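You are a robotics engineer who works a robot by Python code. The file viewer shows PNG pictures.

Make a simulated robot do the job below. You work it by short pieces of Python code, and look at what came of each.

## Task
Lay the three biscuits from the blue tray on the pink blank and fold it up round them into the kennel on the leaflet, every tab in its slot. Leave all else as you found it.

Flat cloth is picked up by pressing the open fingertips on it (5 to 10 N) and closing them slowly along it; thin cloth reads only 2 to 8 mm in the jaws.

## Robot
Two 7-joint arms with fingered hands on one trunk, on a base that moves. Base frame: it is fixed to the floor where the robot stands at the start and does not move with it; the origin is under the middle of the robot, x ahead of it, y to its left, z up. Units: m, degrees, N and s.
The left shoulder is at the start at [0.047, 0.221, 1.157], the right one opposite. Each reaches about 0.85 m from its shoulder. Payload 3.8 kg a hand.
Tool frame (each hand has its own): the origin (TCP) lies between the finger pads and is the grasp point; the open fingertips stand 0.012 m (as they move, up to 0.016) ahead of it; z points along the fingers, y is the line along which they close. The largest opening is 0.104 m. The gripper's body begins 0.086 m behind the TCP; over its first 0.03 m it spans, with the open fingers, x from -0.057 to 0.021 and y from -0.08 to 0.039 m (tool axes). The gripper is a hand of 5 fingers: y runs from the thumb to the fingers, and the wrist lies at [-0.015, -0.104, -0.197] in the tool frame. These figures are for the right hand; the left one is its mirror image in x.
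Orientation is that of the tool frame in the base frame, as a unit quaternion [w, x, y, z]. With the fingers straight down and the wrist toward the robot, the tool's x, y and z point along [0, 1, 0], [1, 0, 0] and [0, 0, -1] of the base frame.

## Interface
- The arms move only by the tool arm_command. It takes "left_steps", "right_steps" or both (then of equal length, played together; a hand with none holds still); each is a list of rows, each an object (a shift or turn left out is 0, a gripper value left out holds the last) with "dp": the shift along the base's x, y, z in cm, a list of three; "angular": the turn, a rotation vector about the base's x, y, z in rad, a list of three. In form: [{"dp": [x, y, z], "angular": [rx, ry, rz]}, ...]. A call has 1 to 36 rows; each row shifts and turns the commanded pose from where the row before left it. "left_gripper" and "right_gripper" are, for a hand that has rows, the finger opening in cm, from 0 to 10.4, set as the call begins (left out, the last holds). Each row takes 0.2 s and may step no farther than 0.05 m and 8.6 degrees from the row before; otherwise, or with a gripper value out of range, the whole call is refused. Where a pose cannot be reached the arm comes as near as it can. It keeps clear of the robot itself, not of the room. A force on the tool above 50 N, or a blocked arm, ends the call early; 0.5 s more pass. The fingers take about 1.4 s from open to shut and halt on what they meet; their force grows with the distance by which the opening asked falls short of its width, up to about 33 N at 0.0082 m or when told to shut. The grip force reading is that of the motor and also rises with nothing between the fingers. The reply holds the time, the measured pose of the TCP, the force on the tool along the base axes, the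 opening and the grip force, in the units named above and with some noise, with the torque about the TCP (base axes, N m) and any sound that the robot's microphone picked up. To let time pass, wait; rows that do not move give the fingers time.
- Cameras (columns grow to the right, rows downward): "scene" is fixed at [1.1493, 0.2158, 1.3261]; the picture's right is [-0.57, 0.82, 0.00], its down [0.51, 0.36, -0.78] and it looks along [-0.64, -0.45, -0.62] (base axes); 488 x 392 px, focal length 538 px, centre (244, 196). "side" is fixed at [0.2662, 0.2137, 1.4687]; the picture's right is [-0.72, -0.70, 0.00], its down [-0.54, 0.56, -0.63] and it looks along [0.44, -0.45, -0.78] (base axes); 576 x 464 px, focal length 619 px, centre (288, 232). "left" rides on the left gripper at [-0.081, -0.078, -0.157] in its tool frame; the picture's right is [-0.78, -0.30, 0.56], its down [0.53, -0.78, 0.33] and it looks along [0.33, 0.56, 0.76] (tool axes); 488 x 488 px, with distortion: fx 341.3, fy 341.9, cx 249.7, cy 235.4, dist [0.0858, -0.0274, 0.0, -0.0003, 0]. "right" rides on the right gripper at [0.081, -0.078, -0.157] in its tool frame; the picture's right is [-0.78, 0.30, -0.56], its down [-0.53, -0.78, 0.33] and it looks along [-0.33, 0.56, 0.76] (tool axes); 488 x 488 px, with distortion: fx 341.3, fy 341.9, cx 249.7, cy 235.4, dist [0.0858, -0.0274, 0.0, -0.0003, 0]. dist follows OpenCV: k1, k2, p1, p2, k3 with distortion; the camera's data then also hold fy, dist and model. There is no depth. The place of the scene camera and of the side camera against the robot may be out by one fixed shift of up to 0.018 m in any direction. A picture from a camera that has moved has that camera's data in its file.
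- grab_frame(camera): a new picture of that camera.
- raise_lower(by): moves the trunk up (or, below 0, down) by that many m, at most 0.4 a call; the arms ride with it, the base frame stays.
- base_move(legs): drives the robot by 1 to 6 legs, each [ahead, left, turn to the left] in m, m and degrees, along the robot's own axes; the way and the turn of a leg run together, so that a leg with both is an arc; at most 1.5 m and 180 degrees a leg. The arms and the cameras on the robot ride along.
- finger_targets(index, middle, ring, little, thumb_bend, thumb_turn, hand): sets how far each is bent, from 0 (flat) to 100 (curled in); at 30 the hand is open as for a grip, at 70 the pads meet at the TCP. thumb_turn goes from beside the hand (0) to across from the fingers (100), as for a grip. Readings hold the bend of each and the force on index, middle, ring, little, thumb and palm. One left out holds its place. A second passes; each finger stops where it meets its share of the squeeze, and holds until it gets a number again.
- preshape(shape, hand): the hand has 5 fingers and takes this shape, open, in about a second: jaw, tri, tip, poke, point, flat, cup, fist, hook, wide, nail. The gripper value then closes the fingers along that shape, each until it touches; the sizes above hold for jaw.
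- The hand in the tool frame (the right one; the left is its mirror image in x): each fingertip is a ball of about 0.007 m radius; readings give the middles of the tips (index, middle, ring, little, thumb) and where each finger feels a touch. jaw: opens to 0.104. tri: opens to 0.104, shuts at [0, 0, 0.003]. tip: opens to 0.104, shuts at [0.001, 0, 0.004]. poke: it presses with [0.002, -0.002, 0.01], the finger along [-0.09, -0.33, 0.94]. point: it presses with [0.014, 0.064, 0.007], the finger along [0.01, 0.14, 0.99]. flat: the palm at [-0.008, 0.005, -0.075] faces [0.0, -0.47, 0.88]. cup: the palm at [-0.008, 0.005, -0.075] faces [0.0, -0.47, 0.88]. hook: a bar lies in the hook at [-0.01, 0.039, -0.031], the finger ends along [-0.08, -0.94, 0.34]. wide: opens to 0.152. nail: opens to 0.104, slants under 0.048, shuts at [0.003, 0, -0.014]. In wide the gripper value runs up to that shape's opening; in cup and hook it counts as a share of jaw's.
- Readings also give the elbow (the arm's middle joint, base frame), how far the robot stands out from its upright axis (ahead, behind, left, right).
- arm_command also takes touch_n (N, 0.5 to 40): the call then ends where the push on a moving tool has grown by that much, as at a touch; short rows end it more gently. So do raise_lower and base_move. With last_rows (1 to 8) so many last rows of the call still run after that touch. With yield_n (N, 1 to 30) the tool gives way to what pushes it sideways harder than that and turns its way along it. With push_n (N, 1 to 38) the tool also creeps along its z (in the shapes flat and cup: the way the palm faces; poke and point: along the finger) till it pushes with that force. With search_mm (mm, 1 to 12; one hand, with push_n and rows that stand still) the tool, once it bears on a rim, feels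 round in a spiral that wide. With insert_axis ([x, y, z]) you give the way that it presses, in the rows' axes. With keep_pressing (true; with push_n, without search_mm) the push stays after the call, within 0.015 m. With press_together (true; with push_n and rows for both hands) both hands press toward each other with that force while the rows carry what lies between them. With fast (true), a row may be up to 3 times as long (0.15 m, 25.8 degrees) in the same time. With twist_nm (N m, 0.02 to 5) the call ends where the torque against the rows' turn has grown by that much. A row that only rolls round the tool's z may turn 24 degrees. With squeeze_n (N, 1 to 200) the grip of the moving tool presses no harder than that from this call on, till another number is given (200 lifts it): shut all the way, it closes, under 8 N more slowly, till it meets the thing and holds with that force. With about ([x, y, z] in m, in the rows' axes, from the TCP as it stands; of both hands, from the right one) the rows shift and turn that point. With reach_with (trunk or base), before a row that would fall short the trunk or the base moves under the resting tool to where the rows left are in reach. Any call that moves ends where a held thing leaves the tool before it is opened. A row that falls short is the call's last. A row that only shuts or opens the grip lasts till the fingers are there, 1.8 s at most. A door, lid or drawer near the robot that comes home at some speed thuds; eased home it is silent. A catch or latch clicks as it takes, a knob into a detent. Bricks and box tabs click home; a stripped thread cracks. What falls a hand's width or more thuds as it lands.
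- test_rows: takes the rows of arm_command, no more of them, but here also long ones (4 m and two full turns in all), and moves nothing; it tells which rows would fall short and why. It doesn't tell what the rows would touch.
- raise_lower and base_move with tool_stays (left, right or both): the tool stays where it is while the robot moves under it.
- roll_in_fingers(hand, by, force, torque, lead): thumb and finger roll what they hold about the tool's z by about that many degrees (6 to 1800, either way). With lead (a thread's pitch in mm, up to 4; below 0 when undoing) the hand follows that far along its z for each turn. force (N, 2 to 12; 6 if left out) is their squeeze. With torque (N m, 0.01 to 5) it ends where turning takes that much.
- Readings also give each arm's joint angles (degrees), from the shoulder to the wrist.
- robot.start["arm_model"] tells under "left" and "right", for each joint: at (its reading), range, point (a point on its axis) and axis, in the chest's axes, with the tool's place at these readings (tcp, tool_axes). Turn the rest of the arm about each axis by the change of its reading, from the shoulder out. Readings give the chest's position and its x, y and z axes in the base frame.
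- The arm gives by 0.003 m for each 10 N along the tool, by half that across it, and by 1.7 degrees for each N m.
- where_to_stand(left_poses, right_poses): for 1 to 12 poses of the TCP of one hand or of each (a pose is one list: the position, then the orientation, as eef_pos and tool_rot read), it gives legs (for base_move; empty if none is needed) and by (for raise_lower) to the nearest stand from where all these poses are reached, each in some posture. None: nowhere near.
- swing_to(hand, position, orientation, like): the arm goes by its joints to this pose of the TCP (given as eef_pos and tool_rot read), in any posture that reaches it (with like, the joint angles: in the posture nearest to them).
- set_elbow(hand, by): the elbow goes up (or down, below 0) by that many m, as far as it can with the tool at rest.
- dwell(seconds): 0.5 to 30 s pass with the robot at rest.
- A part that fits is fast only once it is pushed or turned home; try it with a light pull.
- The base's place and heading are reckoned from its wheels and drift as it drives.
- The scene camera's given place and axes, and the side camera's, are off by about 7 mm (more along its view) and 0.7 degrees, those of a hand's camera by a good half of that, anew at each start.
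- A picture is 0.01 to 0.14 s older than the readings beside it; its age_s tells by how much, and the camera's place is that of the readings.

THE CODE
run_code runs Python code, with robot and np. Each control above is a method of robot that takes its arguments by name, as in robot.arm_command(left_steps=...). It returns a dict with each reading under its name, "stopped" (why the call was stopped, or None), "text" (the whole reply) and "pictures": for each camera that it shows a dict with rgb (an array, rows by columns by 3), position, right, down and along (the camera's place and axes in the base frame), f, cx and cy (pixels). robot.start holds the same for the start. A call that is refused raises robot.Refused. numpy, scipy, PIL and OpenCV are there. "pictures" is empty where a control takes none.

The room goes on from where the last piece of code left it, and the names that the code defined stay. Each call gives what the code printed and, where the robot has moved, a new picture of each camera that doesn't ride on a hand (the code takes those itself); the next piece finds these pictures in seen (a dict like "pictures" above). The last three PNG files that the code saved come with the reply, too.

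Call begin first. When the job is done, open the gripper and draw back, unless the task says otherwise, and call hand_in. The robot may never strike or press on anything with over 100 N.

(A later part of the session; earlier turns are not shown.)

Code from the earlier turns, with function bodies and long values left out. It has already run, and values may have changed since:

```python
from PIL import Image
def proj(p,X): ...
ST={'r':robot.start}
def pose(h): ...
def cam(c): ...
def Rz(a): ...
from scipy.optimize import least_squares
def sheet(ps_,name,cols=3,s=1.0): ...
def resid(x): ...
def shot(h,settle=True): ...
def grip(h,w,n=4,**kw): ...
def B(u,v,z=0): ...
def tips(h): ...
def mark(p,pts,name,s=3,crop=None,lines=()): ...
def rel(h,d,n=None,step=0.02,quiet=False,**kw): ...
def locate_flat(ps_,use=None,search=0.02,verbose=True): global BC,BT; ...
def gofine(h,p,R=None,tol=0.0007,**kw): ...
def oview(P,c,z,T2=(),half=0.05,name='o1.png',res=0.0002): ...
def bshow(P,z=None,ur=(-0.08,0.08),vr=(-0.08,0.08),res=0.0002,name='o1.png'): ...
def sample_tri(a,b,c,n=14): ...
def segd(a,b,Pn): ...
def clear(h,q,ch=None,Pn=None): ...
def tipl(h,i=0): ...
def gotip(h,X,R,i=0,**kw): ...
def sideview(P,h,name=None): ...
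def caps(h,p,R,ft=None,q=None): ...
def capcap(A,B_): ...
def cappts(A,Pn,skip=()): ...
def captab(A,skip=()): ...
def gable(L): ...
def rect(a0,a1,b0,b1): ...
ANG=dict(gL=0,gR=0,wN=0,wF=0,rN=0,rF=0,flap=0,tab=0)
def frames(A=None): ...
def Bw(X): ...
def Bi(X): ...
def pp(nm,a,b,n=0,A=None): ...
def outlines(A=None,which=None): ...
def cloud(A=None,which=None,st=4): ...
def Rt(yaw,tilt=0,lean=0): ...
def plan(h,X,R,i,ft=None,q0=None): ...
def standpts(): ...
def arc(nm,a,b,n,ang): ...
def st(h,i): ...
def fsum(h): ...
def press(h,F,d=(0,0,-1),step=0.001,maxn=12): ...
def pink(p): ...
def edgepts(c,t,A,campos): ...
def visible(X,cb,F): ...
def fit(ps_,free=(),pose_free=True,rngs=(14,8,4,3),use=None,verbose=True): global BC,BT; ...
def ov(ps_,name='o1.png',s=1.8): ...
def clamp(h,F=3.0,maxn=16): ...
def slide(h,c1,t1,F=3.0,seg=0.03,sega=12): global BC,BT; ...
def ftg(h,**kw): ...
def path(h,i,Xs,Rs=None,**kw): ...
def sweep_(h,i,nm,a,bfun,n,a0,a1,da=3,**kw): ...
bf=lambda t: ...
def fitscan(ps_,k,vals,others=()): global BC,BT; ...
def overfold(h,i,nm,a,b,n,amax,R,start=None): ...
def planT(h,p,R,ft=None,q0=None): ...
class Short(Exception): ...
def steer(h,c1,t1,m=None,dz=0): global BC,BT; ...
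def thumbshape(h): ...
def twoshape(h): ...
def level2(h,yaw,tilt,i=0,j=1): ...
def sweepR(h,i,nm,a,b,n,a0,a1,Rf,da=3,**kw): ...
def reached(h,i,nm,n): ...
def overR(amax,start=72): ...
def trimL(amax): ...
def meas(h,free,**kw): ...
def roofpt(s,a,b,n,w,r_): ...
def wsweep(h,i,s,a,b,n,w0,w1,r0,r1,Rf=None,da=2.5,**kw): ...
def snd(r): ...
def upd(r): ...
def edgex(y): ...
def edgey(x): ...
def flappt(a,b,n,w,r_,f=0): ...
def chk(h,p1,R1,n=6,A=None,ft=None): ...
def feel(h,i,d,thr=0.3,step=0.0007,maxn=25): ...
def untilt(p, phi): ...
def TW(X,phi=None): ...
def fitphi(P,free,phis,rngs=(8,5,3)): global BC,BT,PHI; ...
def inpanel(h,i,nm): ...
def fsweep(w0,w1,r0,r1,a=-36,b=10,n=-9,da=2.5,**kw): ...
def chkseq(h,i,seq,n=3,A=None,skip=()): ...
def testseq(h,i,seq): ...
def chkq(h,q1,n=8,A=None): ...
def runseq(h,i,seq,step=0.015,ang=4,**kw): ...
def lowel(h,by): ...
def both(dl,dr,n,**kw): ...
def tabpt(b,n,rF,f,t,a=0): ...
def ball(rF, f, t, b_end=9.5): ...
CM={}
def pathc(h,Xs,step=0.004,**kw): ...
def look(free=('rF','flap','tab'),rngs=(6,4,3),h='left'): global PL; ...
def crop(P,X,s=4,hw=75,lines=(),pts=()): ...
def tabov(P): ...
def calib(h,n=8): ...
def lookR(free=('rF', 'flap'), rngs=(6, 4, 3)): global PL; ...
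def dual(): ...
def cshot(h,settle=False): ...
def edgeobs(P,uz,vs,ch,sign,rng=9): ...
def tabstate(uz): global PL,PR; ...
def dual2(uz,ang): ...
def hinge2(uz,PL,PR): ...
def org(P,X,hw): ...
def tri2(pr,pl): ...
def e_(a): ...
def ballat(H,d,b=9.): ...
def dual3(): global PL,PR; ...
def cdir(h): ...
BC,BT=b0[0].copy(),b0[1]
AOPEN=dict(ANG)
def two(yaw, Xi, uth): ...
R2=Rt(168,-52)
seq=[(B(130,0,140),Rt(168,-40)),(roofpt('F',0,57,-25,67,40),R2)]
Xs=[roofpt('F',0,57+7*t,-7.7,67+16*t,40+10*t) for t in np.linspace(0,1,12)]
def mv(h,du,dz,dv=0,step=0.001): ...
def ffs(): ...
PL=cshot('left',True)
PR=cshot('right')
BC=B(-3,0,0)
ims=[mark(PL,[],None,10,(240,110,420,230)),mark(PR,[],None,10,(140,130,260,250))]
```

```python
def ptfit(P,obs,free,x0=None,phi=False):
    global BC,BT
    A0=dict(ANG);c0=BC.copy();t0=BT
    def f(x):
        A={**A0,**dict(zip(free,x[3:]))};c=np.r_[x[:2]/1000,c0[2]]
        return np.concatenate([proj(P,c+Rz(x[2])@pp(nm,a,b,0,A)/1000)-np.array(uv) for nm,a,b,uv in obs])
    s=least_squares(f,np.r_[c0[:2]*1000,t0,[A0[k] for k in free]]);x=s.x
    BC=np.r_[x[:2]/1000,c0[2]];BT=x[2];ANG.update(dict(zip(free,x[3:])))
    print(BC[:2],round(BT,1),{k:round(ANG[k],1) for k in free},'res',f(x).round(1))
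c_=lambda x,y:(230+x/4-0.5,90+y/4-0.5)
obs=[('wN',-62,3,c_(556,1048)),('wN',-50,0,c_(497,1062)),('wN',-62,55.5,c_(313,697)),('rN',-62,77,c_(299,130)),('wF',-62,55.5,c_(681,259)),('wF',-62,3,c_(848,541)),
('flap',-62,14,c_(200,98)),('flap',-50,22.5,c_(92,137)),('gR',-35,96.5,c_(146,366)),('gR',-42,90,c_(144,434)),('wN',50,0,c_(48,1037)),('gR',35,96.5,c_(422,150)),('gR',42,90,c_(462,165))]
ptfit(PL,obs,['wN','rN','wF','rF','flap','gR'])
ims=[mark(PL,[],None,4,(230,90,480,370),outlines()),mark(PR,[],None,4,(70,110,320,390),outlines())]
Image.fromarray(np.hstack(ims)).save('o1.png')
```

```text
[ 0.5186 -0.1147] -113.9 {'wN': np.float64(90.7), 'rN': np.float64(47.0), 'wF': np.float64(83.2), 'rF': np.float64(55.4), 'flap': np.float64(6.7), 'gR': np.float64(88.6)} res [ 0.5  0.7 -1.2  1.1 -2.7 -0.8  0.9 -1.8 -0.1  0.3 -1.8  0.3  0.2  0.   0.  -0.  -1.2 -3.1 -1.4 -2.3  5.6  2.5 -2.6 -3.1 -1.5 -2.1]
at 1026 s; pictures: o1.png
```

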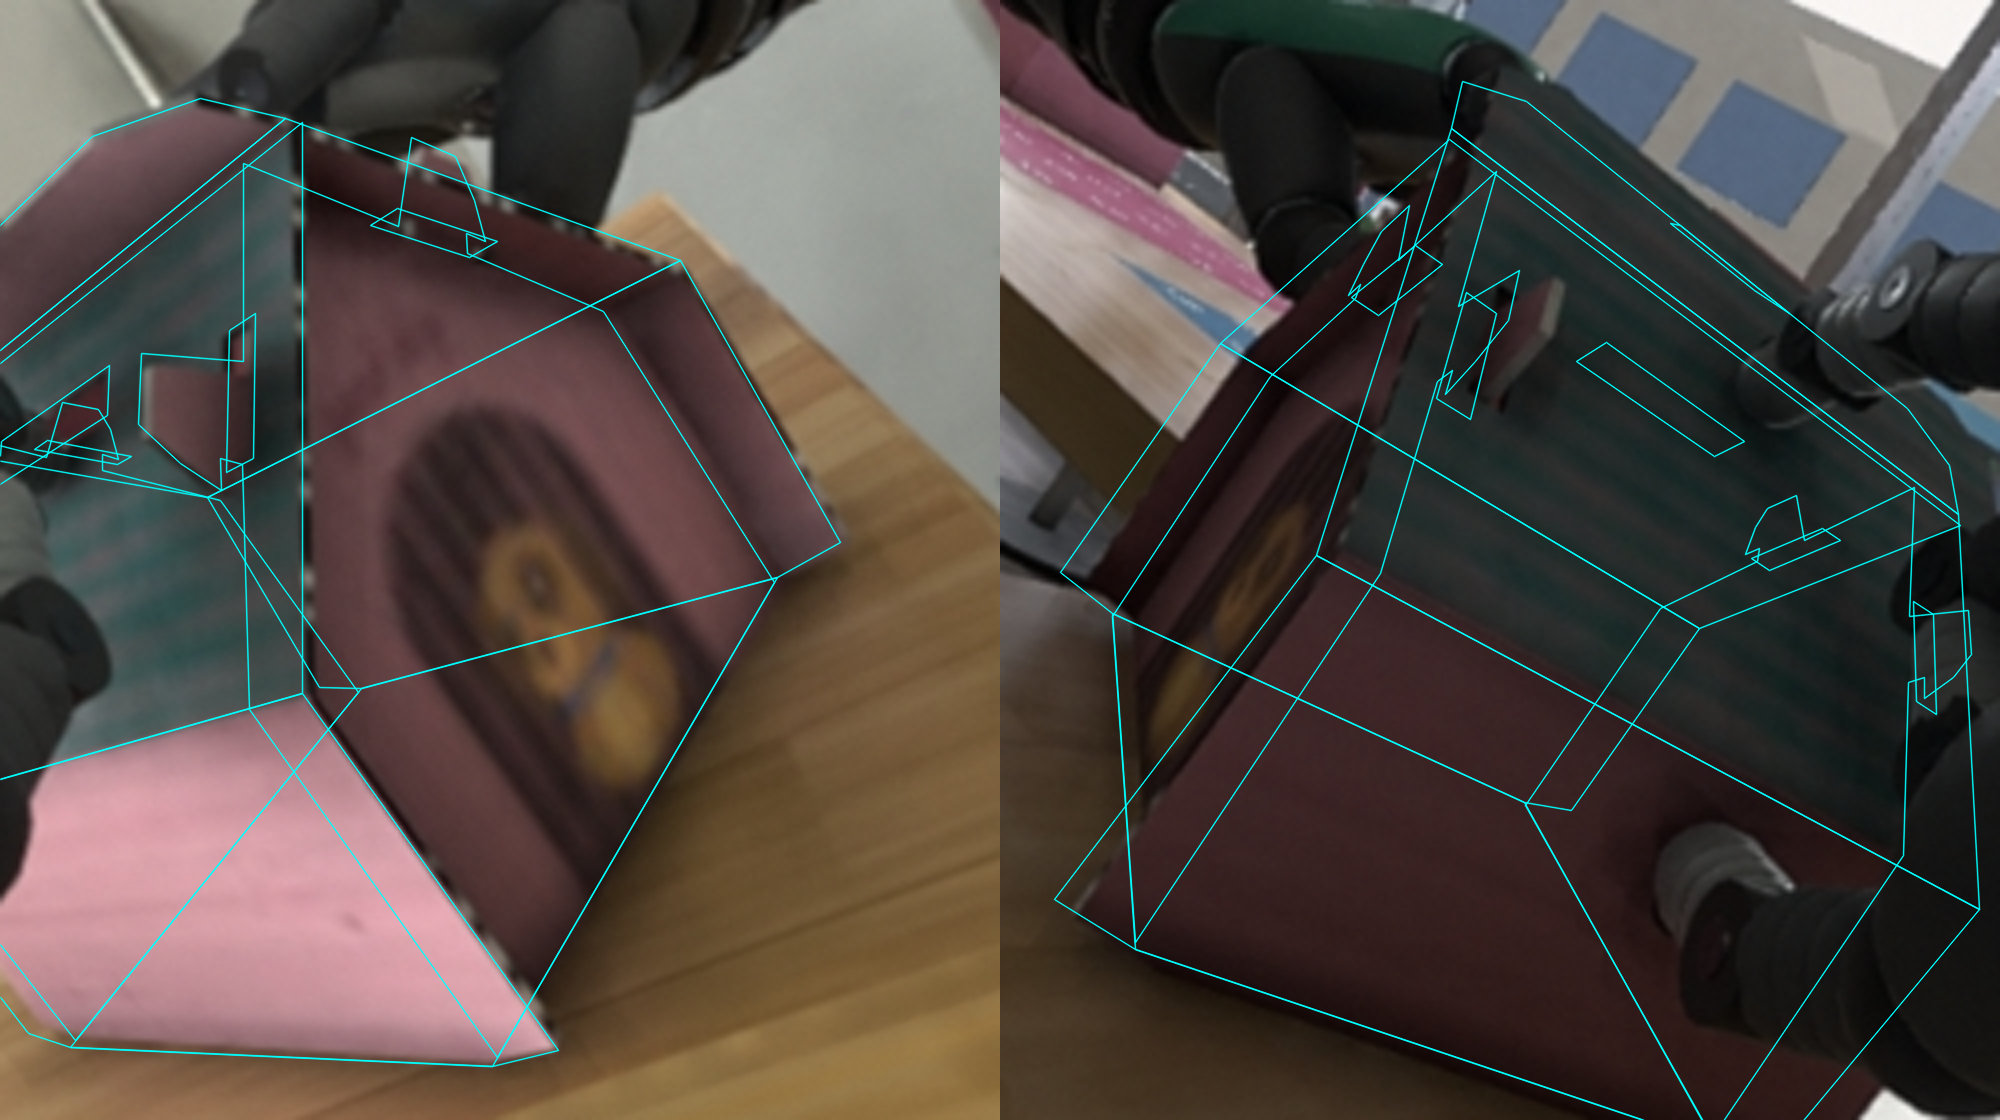

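```python
ims=[]
def farview():
    global PL,PR
    PL=cshot('left',True);PR=cshot('right');print(Bi(CM['right']).round(1),ffs(),ST['r']['right_fingertips'][4])
    return np.vstack([mark(PR,[],None,8,(170,160,230,225)),mark(PL,[],None,8,(365,130,425,195))])
ims.append(farview())
for k in range(3):
    for j in range(2):
        f=ffs()
        if f[1]<6: mv('right',-1.0,0.7 if f[0]>1.5 else 0.2)
    ims.append(farview())
sheet(ims,'s.png',4)
```

```text
[ 20.6  -1.8 104. ] (1.0, 1.3, 1.7) [-0.0018, -0.0171, 0.0011]
[ 18.6  -1.8 104.4] (1.2, 2.7, 4.1) [0.0021, -0.0184, 0.0023]
[ 16.6  -1.8 104.8] (1.5, 3.1, 4.2) [-0.0003, -0.0185, 0.0018]
[ 14.6  -1.8 105.7] (2.5, 4.5, 6.1) [0.008, -0.019, 0.0015]
at 1032 s; pictures: scene, side, s.png
```

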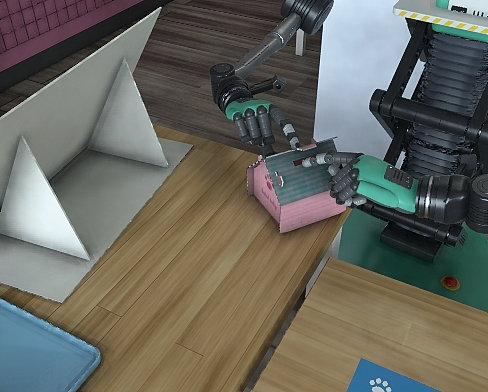

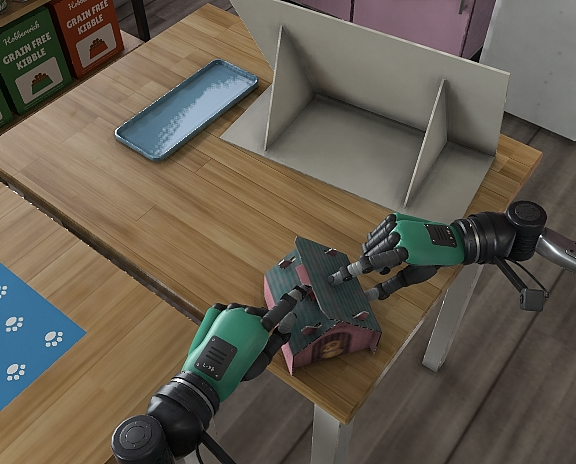

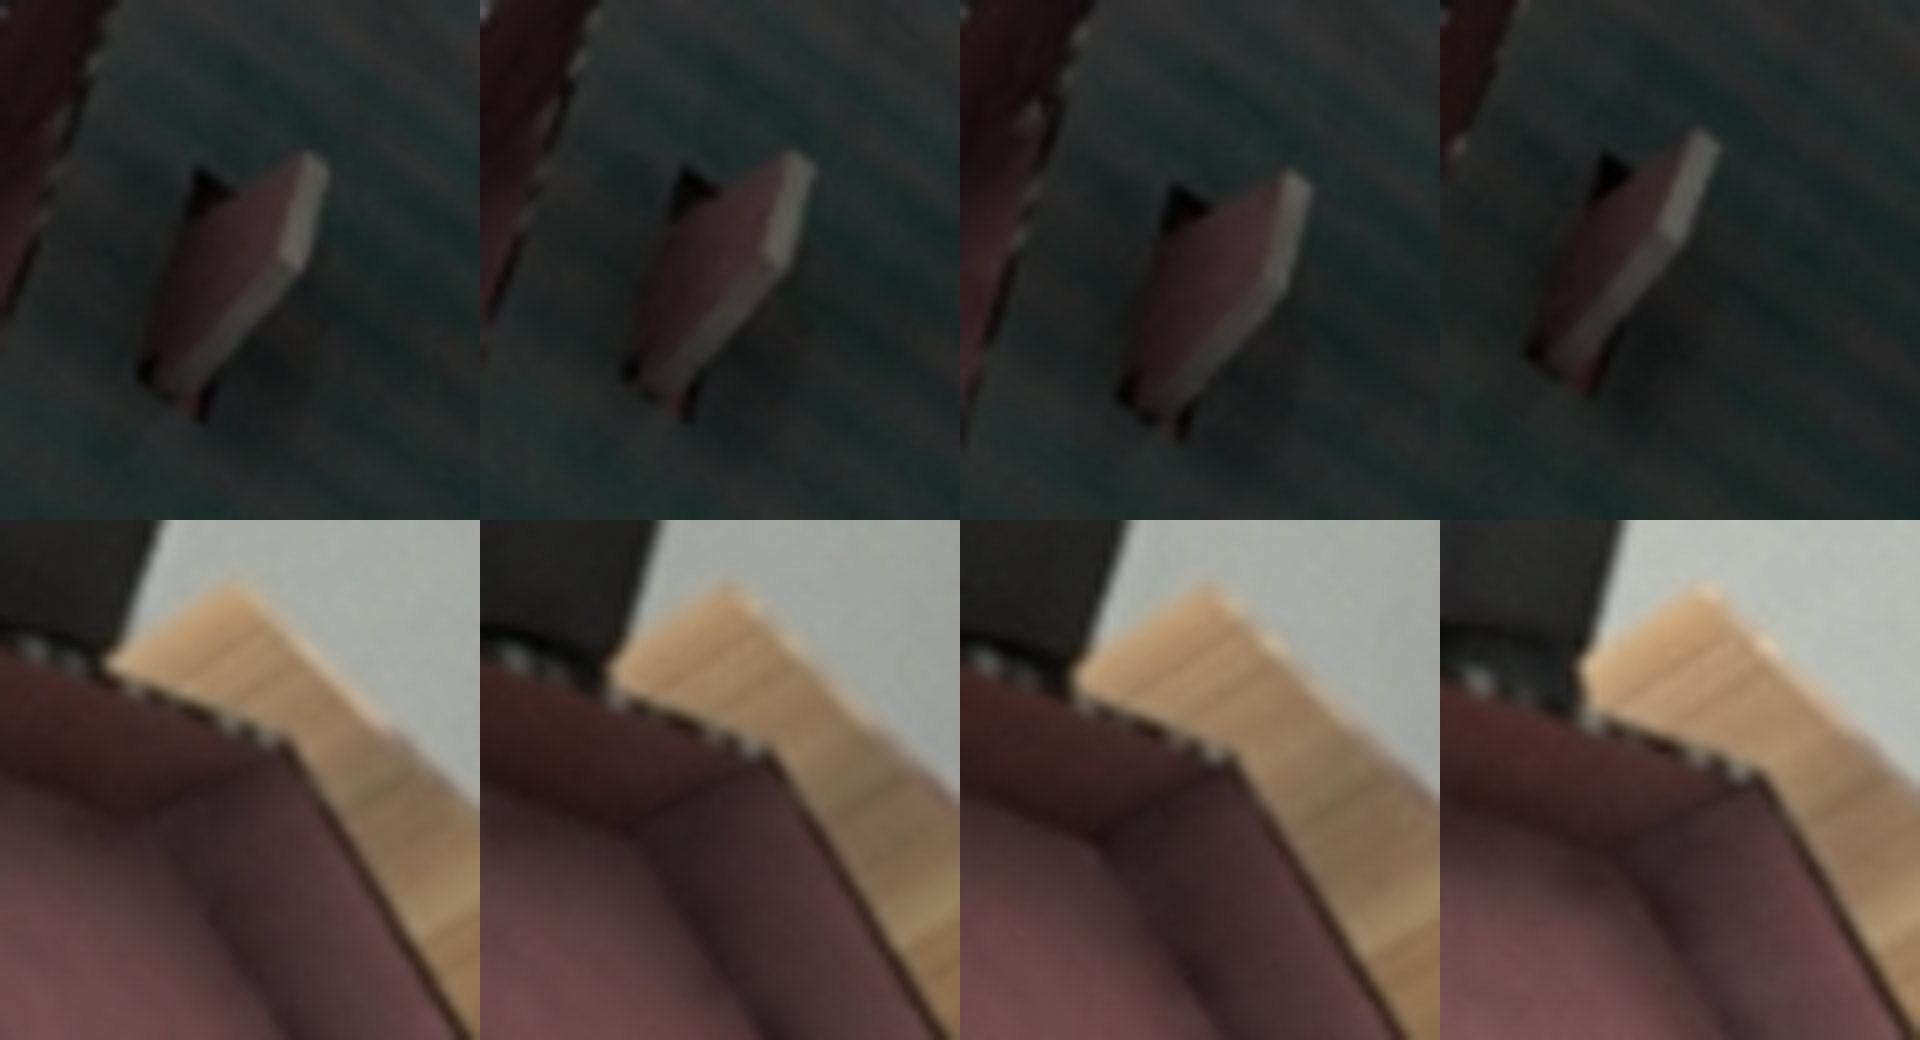

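```python
for k in range(5):
    mv('right',1.2,-0.3);print(Bi(CM['right']).round(1),ffs())
    if ffs()[1]<0.4: break
PL=cshot('left',True);PR=cshot('right')
sheet([PR,PL],'s.png',2,1.95)
mark(cam('side'),[],'m2.png',7,(250,220,410,380));mark(cam('scene'),[],'m.png',8,(230,120,360,245));
```

```text
[ 15.8  -1.8 105.4] (1.9, 3.6, 5.1)
[ 17.   -1.8 105.1] (1.3, 3.2, 5.4)
[ 18.2  -1.8 104.8] (1.4, 3.2, 4.4)
[ 19.4  -1.8 104.5] (0.5, 2.8, 4.4)
  NEW KEY stopped in row 2 (right hand) : the held thing left the tool; the commanded pose is now the measured one
STOP stopped in row 2 (right hand): the held thing left the tool; the commanded pose is now the measured one
[ 18.1  -3.  105.1] (0.4, 2.1, 2.9)
at 1036 s; pictures: scene, side, s.png, m2.png, m.png
```

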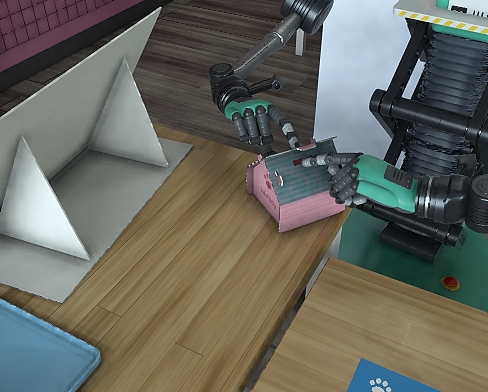

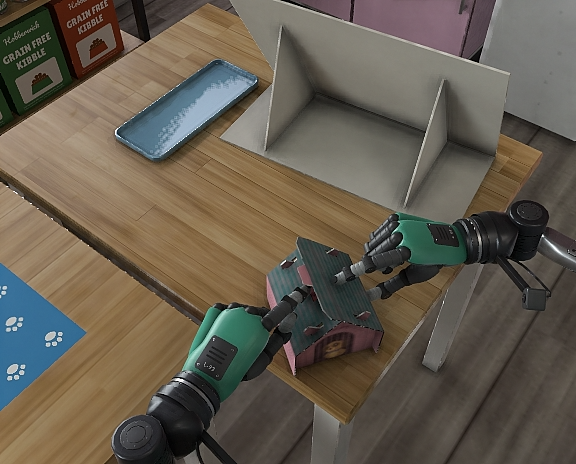

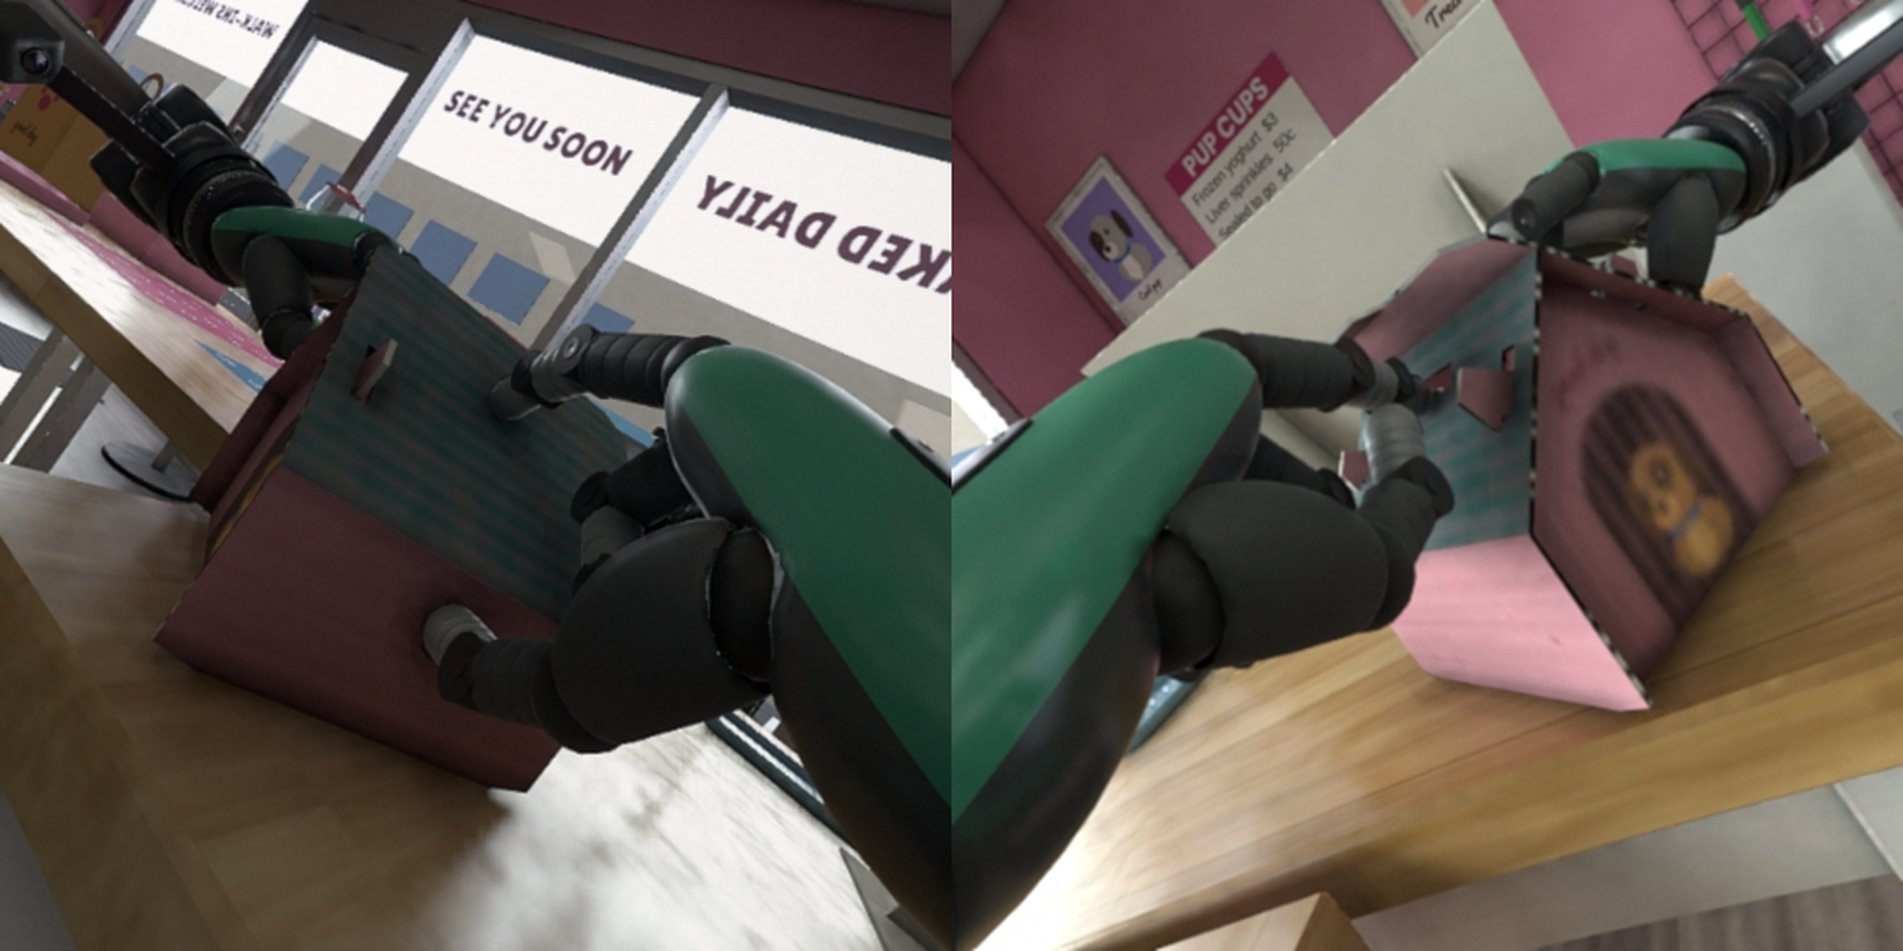

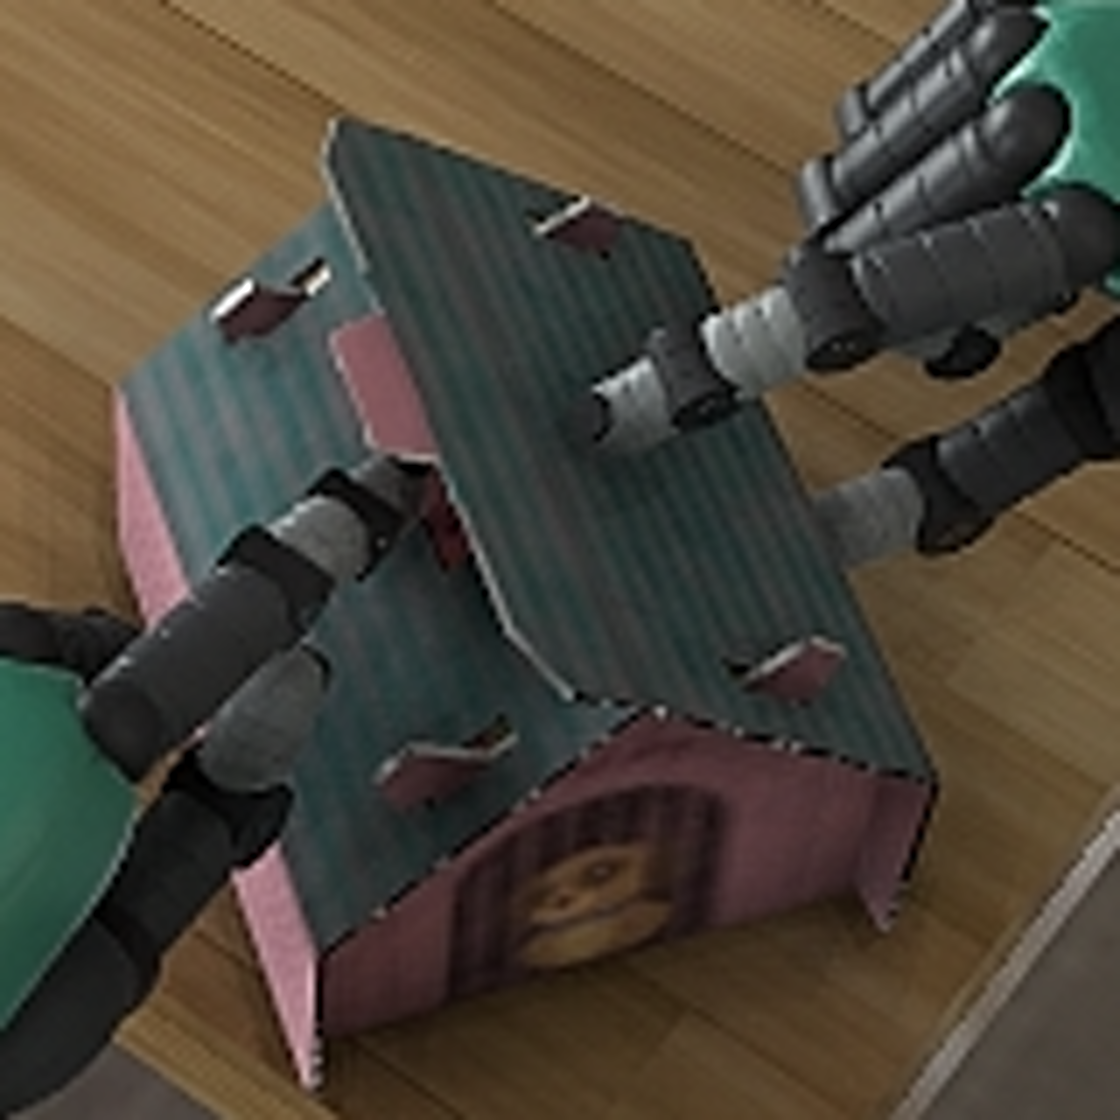

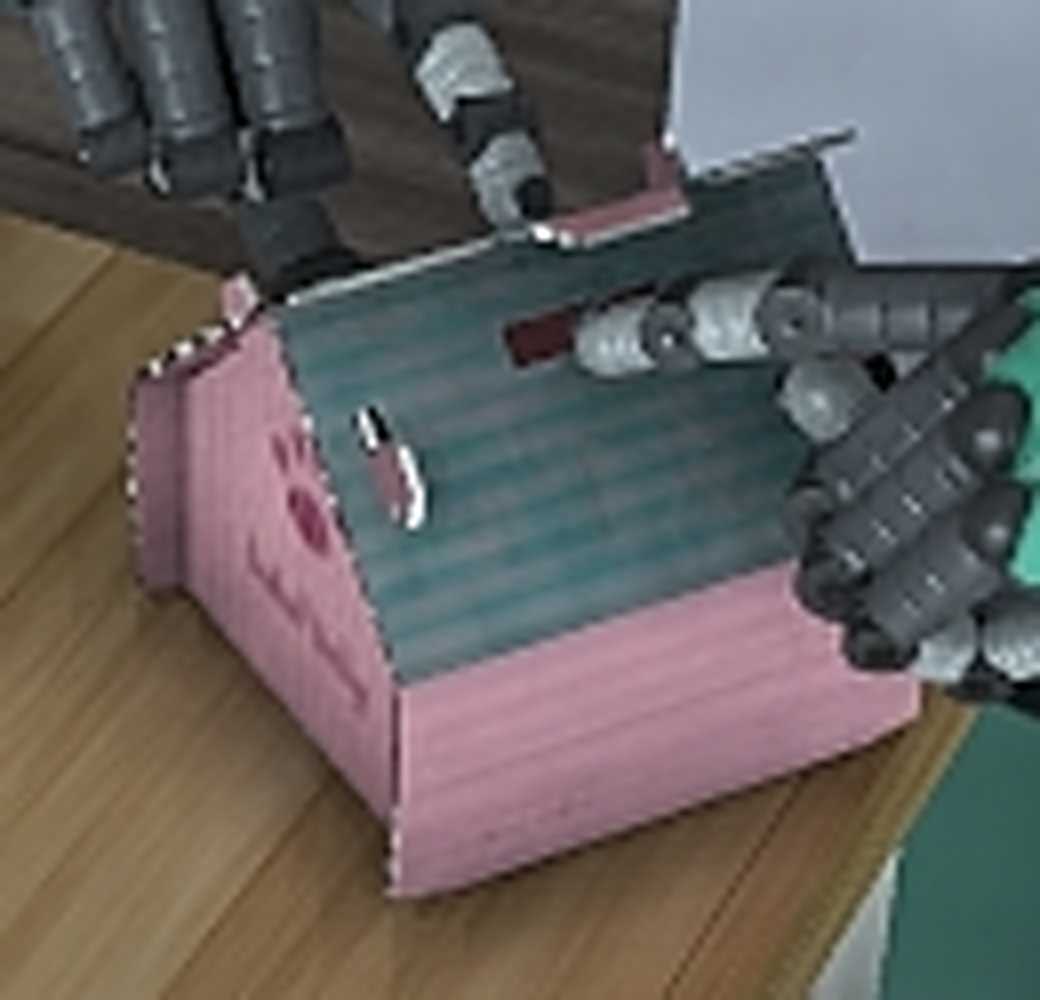

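```python
ims=[]
for k in range(4):
    mv('right',2.5,0.6);print(ffs())
    PL=cshot('left',True);PR=cshot('right')
    ims.append(np.vstack([mark(PR,[],None,5,(140,130,236,230)),mark(PL,[],None,3,(270,100,430,260))]))
sheet(ims,'s.png',4)
```

```text
NEW KEY stopped in row 3 (right hand) : the held thing left the tool; the commanded pose is now the measured one
STOP stopped in row 3 (right hand): the held thing left the tool; the commanded pose is now the measured one
(0.0, 1.2, 1.3)
(0.3, 0.0, 0.8)
(0.1, 0.1, 0.6)
(0.2, 0.1, 0.6)
at 1043 s; pictures: scene, side, s.png
```

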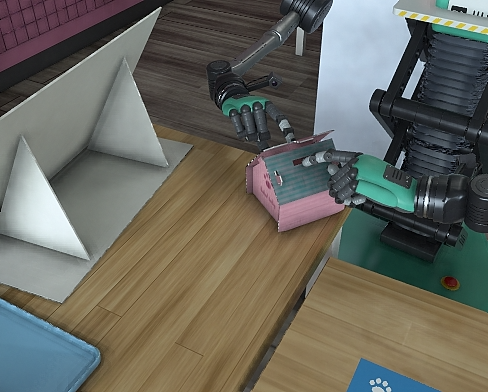

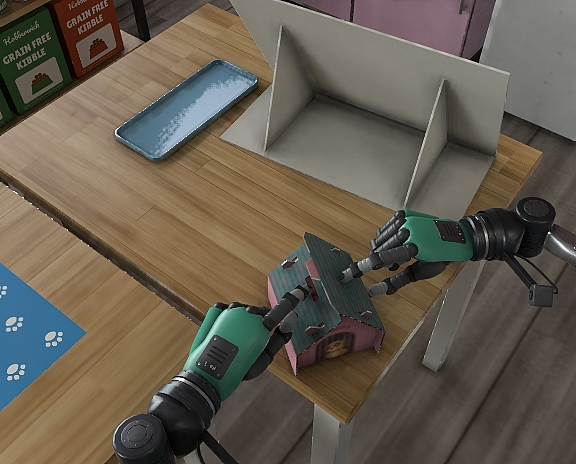

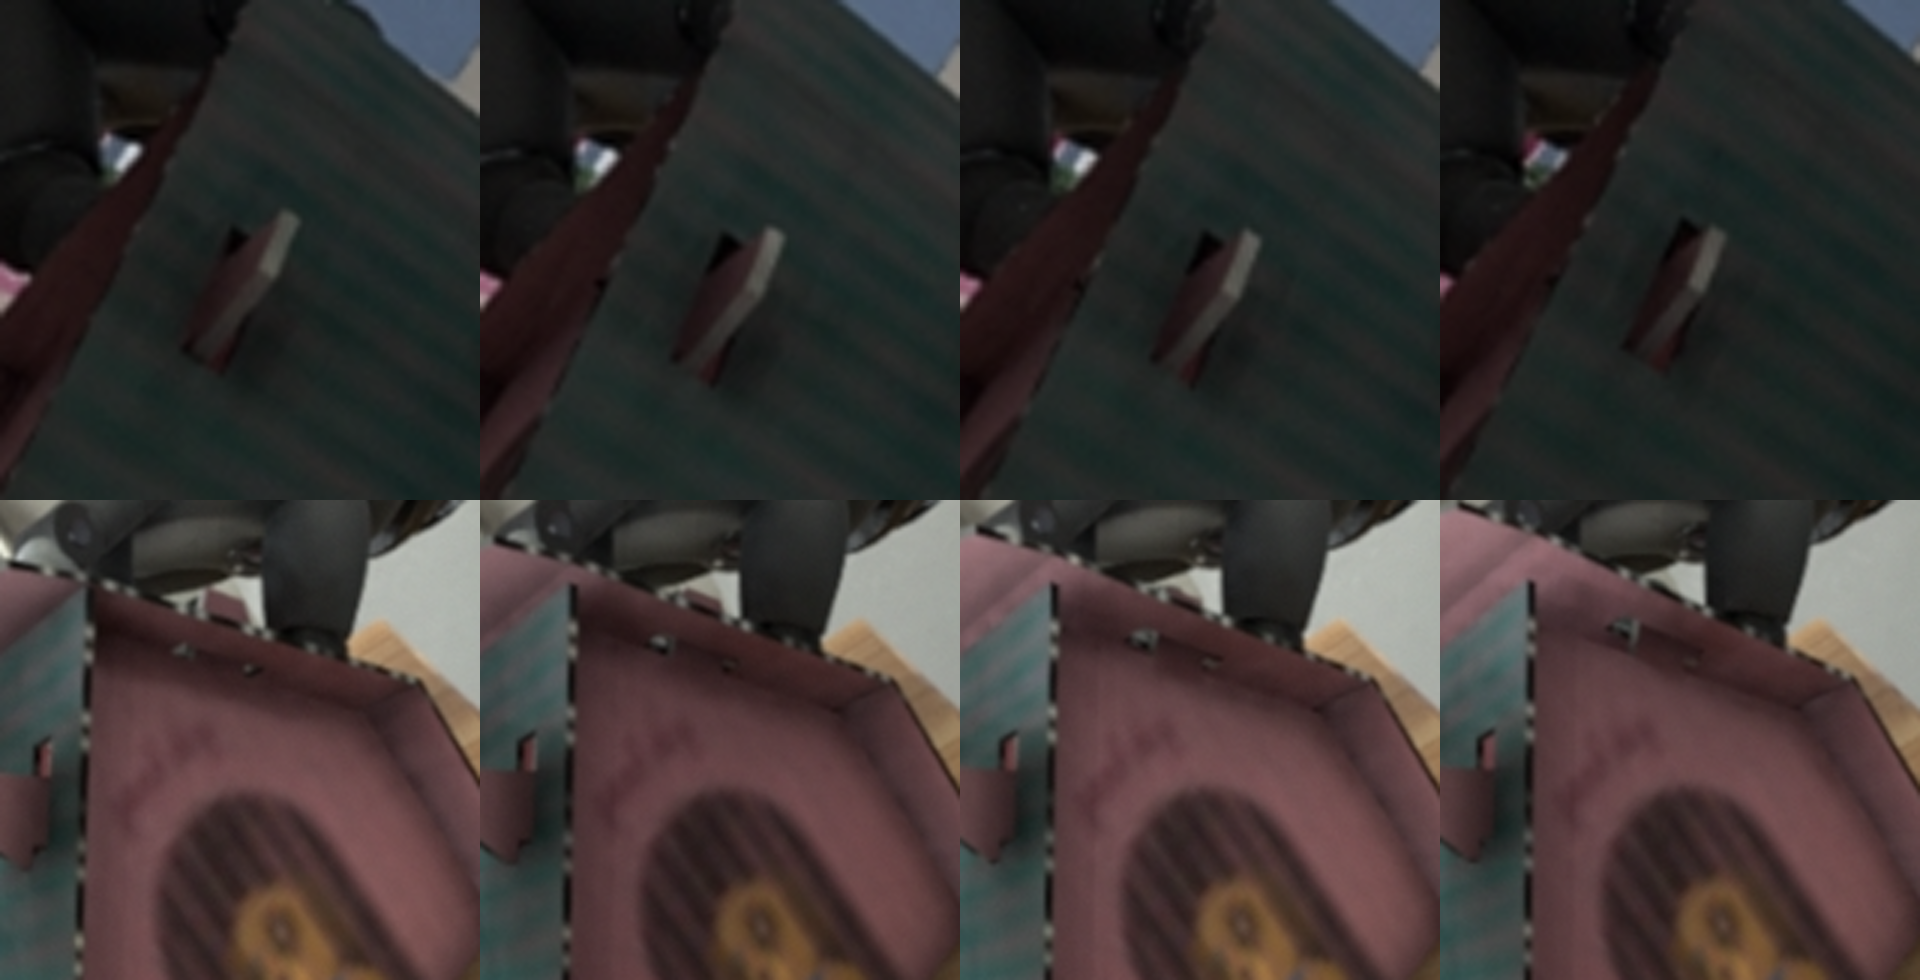

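```python
pathc('right',[CM['right']+Rz(BT)@np.array([0.025,0,0.005]),CM['right']+Rz(BT)@np.array([0.075,0,0.008])],step=0.004)
pathc('left',[CM['left']+Rz(BT)@np.array([-0.035,0,0.012])],step=0.004)
PL=shot('left');CM['left']=tips('left')[0]
BC=np.array([0.521,-0.114,0.7403]);BT=-120;ANG.update(AOPEN);ANG.update(gR=89.6,wN=90,rN=42)
fit([PL],['wF','rF','flap','tab'],rngs=(20,14,10,6,4,3));fit([PL],['wF','rF','flap','tab','gR'],rngs=(6,4,3))
ov([PL],'o1.png',2.6)
```

```text
fit [ 0.5174 -0.1221] -119.41 {'wF': (69.2, 17, 17), 'rF': (36.2, 41, 44), 'flap': (4.6, 36, 36), 'tab': (33.4, 12, 12)} inl 183 / 193
fit [ 0.5172 -0.1219] -119.44 {'wF': (69.3, 15, 17), 'rF': (36.3, 42, 44), 'flap': (4.1, 35, 36), 'tab': (34.0, 12, 12), 'gR': (89.9, 43, 43)} inl 183 / 195
at 1050 s; pictures: scene, side, o1.png
```

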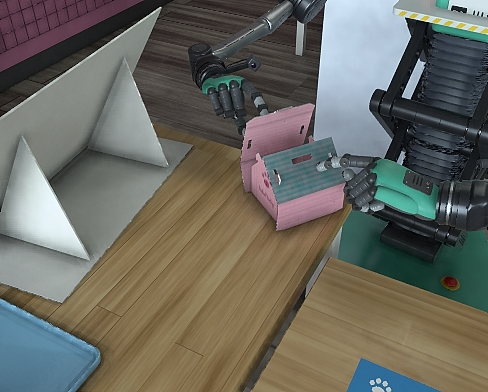

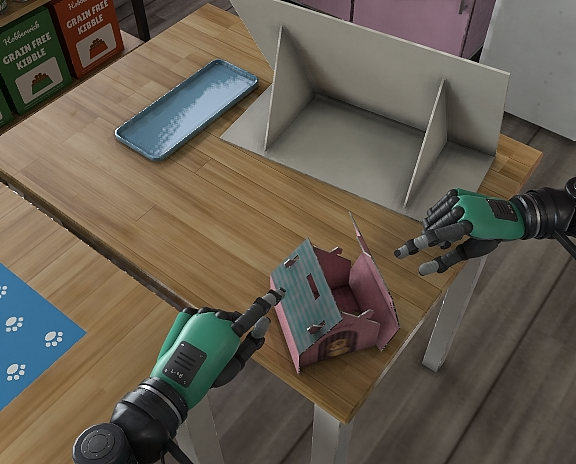

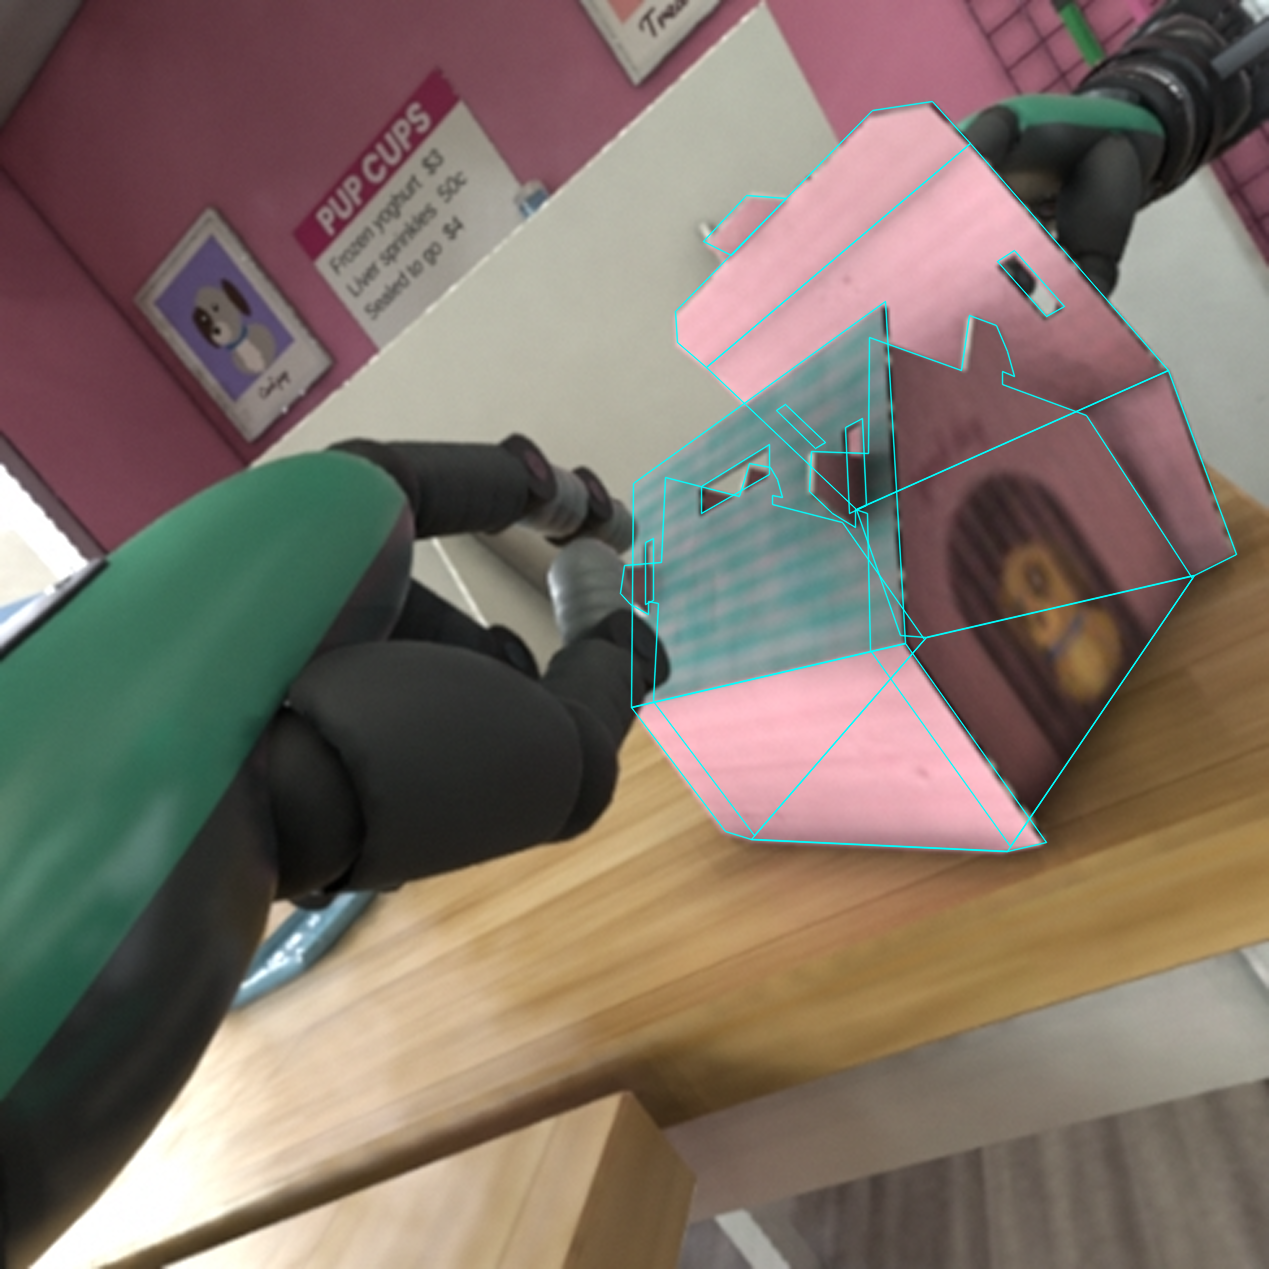

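```python
pathc('right',[CM['right']+Rz(BT)@np.array([0.03,0.01,0.0])],step=0.008)
seq=[(B(-80,-44,85),pose('left')[1]),(B(-70,-44,47),pose('left')[1])]
chkseq('left',0,seq,n=1)
P_=plan('left',B(-63,-44,47),pose('left')[1],0);print({k:np.round(np.minimum(a[2],b[2])-r,3) for k,(a,b,r) in P_['C'].items() if 'thumb' in k or k in('wrist','palm')},{k:np.round((a+b)/2,3) for k,(a,b,r) in P_['C'].items() if 'thumb' in k})
pathc('left',[s[0] for s in seq],step=0.006,touch_n=3)
pathc('left',[B(-36,-44,47)],step=0.0015);st('left',0)
pathc('left',[B(-55,-44,55),B(-70,-10,100)],step=0.006)
PL=shot('left');CM['left']=tips('left')[0]
BC=B(19,9,0);BT=-110
fit([PL],['wF','rF'],rngs=(24,14,10,6,4,3));fit([PL],['wF','rF','flap','tab'],rngs=(6,4,3))
ov([PL],'o1.png',2.2)
```

```text
1.0 e 0.0 box (0.031, 'index') stand (0.333, 'index') other (0.201, 'index', 'index') tab (0.036, 'thumbbase') [  41.   27.  -44.   61.  133.  -59. -102.]
1.0 e 0.0 box (0.008, 'index') stand (0.318, 'index') other (0.2, 'index', 'index') tab (-0.002, 'thumbbase') [  41.   23.  -44.   52.  133.  -61. -108.]
{'palm': np.float64(0.76), 'wrist': np.float64(0.757), 'thumbbase': np.float64(0.737), 'thumbp': np.float64(0.743), 'thumb': np.float64(0.763)} {'thumbbase': array([0.5  , 0.075, 0.772]), 'thumbp': array([0.501, 0.043, 0.763]), 'thumb': array([0.499, 0.008, 0.777])}
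left tip [-37.3 -42.8  47.7] F(u,v,z) [0.4 0.8 1.1] ff [0.2, 0.1, 0.0, 0.0, 0.0, 0.0] 
fit [ 0.5104 -0.1418] -109.87 {'wF': (69.0, 15, 16), 'rF': (36.1, 42, 43)} inl 176 / 183
fit [ 0.5104 -0.1418] -109.88 {'wF': (69.2, 14, 15), 'rF': (35.6, 42, 43), 'flap': (5.9, 36, 36), 'tab': (34.1, 9, 12)} inl 173 / 182
at 1064 s; pictures: scene, side, o1.png
```

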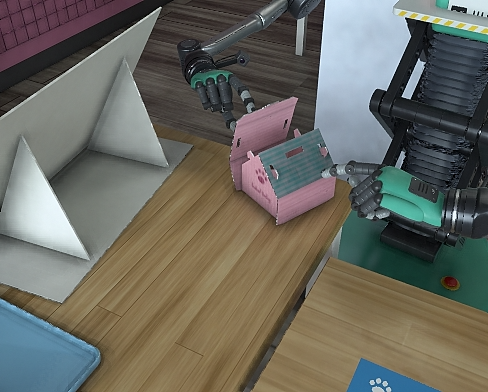

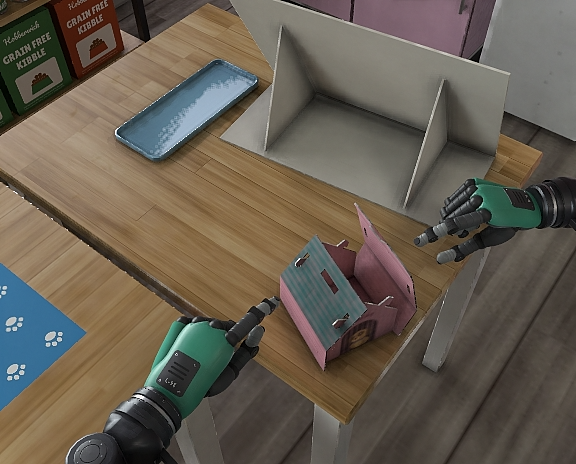

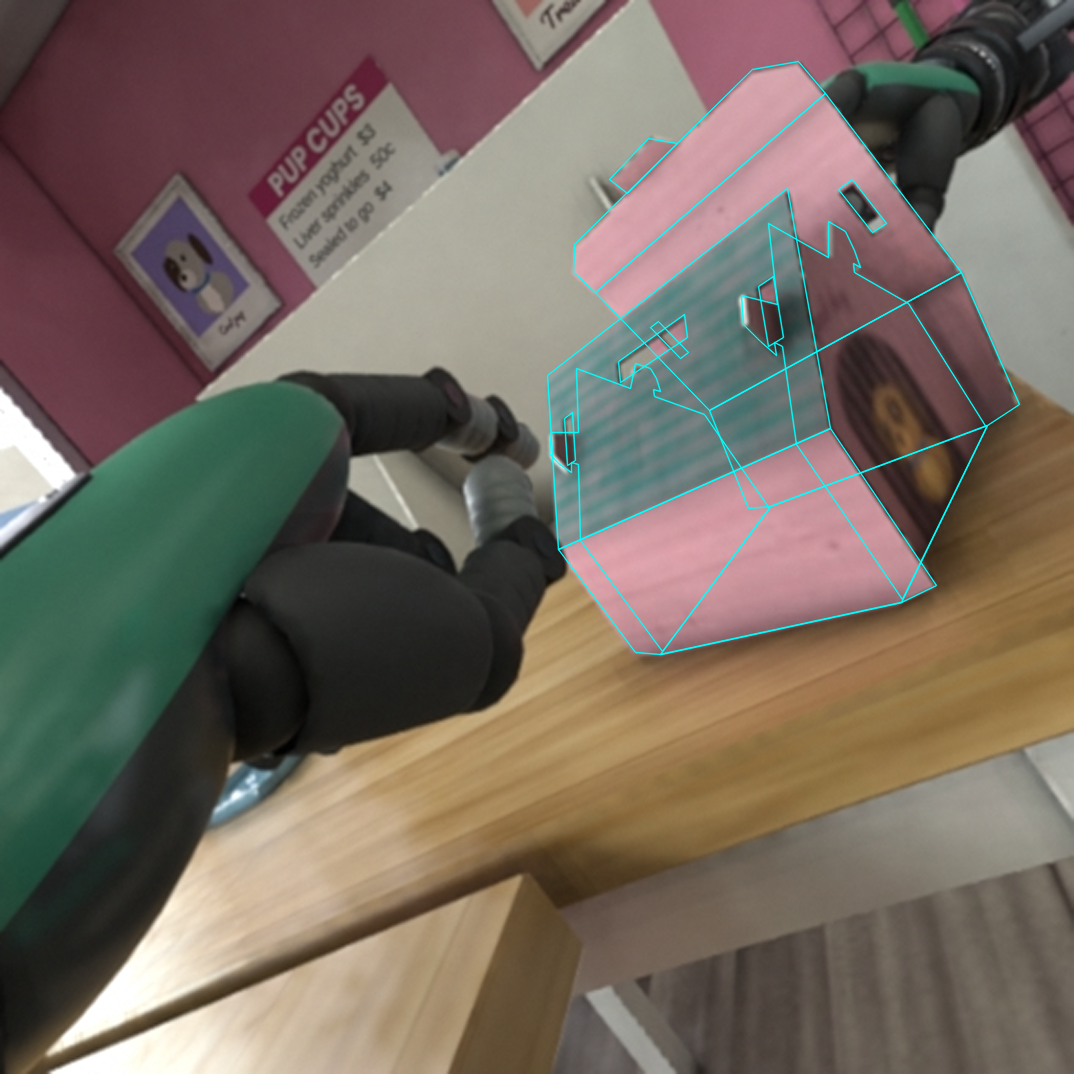

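```python
b0=(BC.copy(),BT)
pathc('left',[roofpt('N',0,30,-20,90,42),roofpt('N',0,30,-8.2,90,42)],step=0.005);st('left',0)
pathc('right',[roofpt('F',0,47,-25,69,36)],step=0.006);calib('right',6);print(ST['r']['right_fingertips'][4])
Xs=[roofpt('F',0,47+4*t,-7.7,69+15*t,36+14*t) for t in np.linspace(0,1,12)]
pathc('right',Xs,step=0.003);print(ffs())
ims=[]
def barbview():
    global PL,PR
    PL=cshot('left',True);PR=cshot('right');c=proj(PR,B(28,-51,88)).astype(int);print('view',Bi(CM['right']).round(1),ffs())
    return mark(PR,[],None,7,(c[0]-34,c[1]-34,c[0]+34,c[1]+34))
ims.append(barbview());lv=[1.8,4,7.5]
for k in range(26):
    mv('right',-0.75,-0.65);f=ffs();print(f,end=' ')
    if f[0]>lv[0]:
        lv.pop(0);ims.append(barbview())
        if not lv: break
sheet(ims,'s.png',4)
```

```text
left tip [-39.9  -0.9  83.5] F(u,v,z) [0.1 0.  0. ] ff [0.1, 0.1, 0.0, 0.1, 0.0, 0.0] 
right cmd tip [ 87.6  -0.  102.2] sd [0.8 0.9 0.5]
[0.0069, -0.0162, 0.0005]
(0.8, 0.1, 0.7)
view [30.9  0.  97.2] (0.6, 0.0, 0.9)
(0.4, 0.0, 0.5) (0.8, 0.1, 0.8) (0.8, 0.1, 0.8) (1.0, 0.1, 1.0) (0.9, 0.0, 0.9) (1.8, 0.1, 1.1) (2.2, 0.1, 0.9) view [25.7 -0.  92.7] (2.5, 0.0, 1.2)
(2.8, 0.0, 1.6) (3.9, 0.0, 2.5) (4.6, 0.0, 2.7) view [23.4 -0.  90.7] (4.3, 0.0, 2.3)
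(5.4, 0.1, 3.1) (6.3, 0.0, 3.4) (7.4, 0.1, 4.0) (7.6, 0.1, 4.1) view [20.4 -0.  88.1] (6.9, 0.1, 3.6)
at 1086 s; pictures: scene, side, s.png
```

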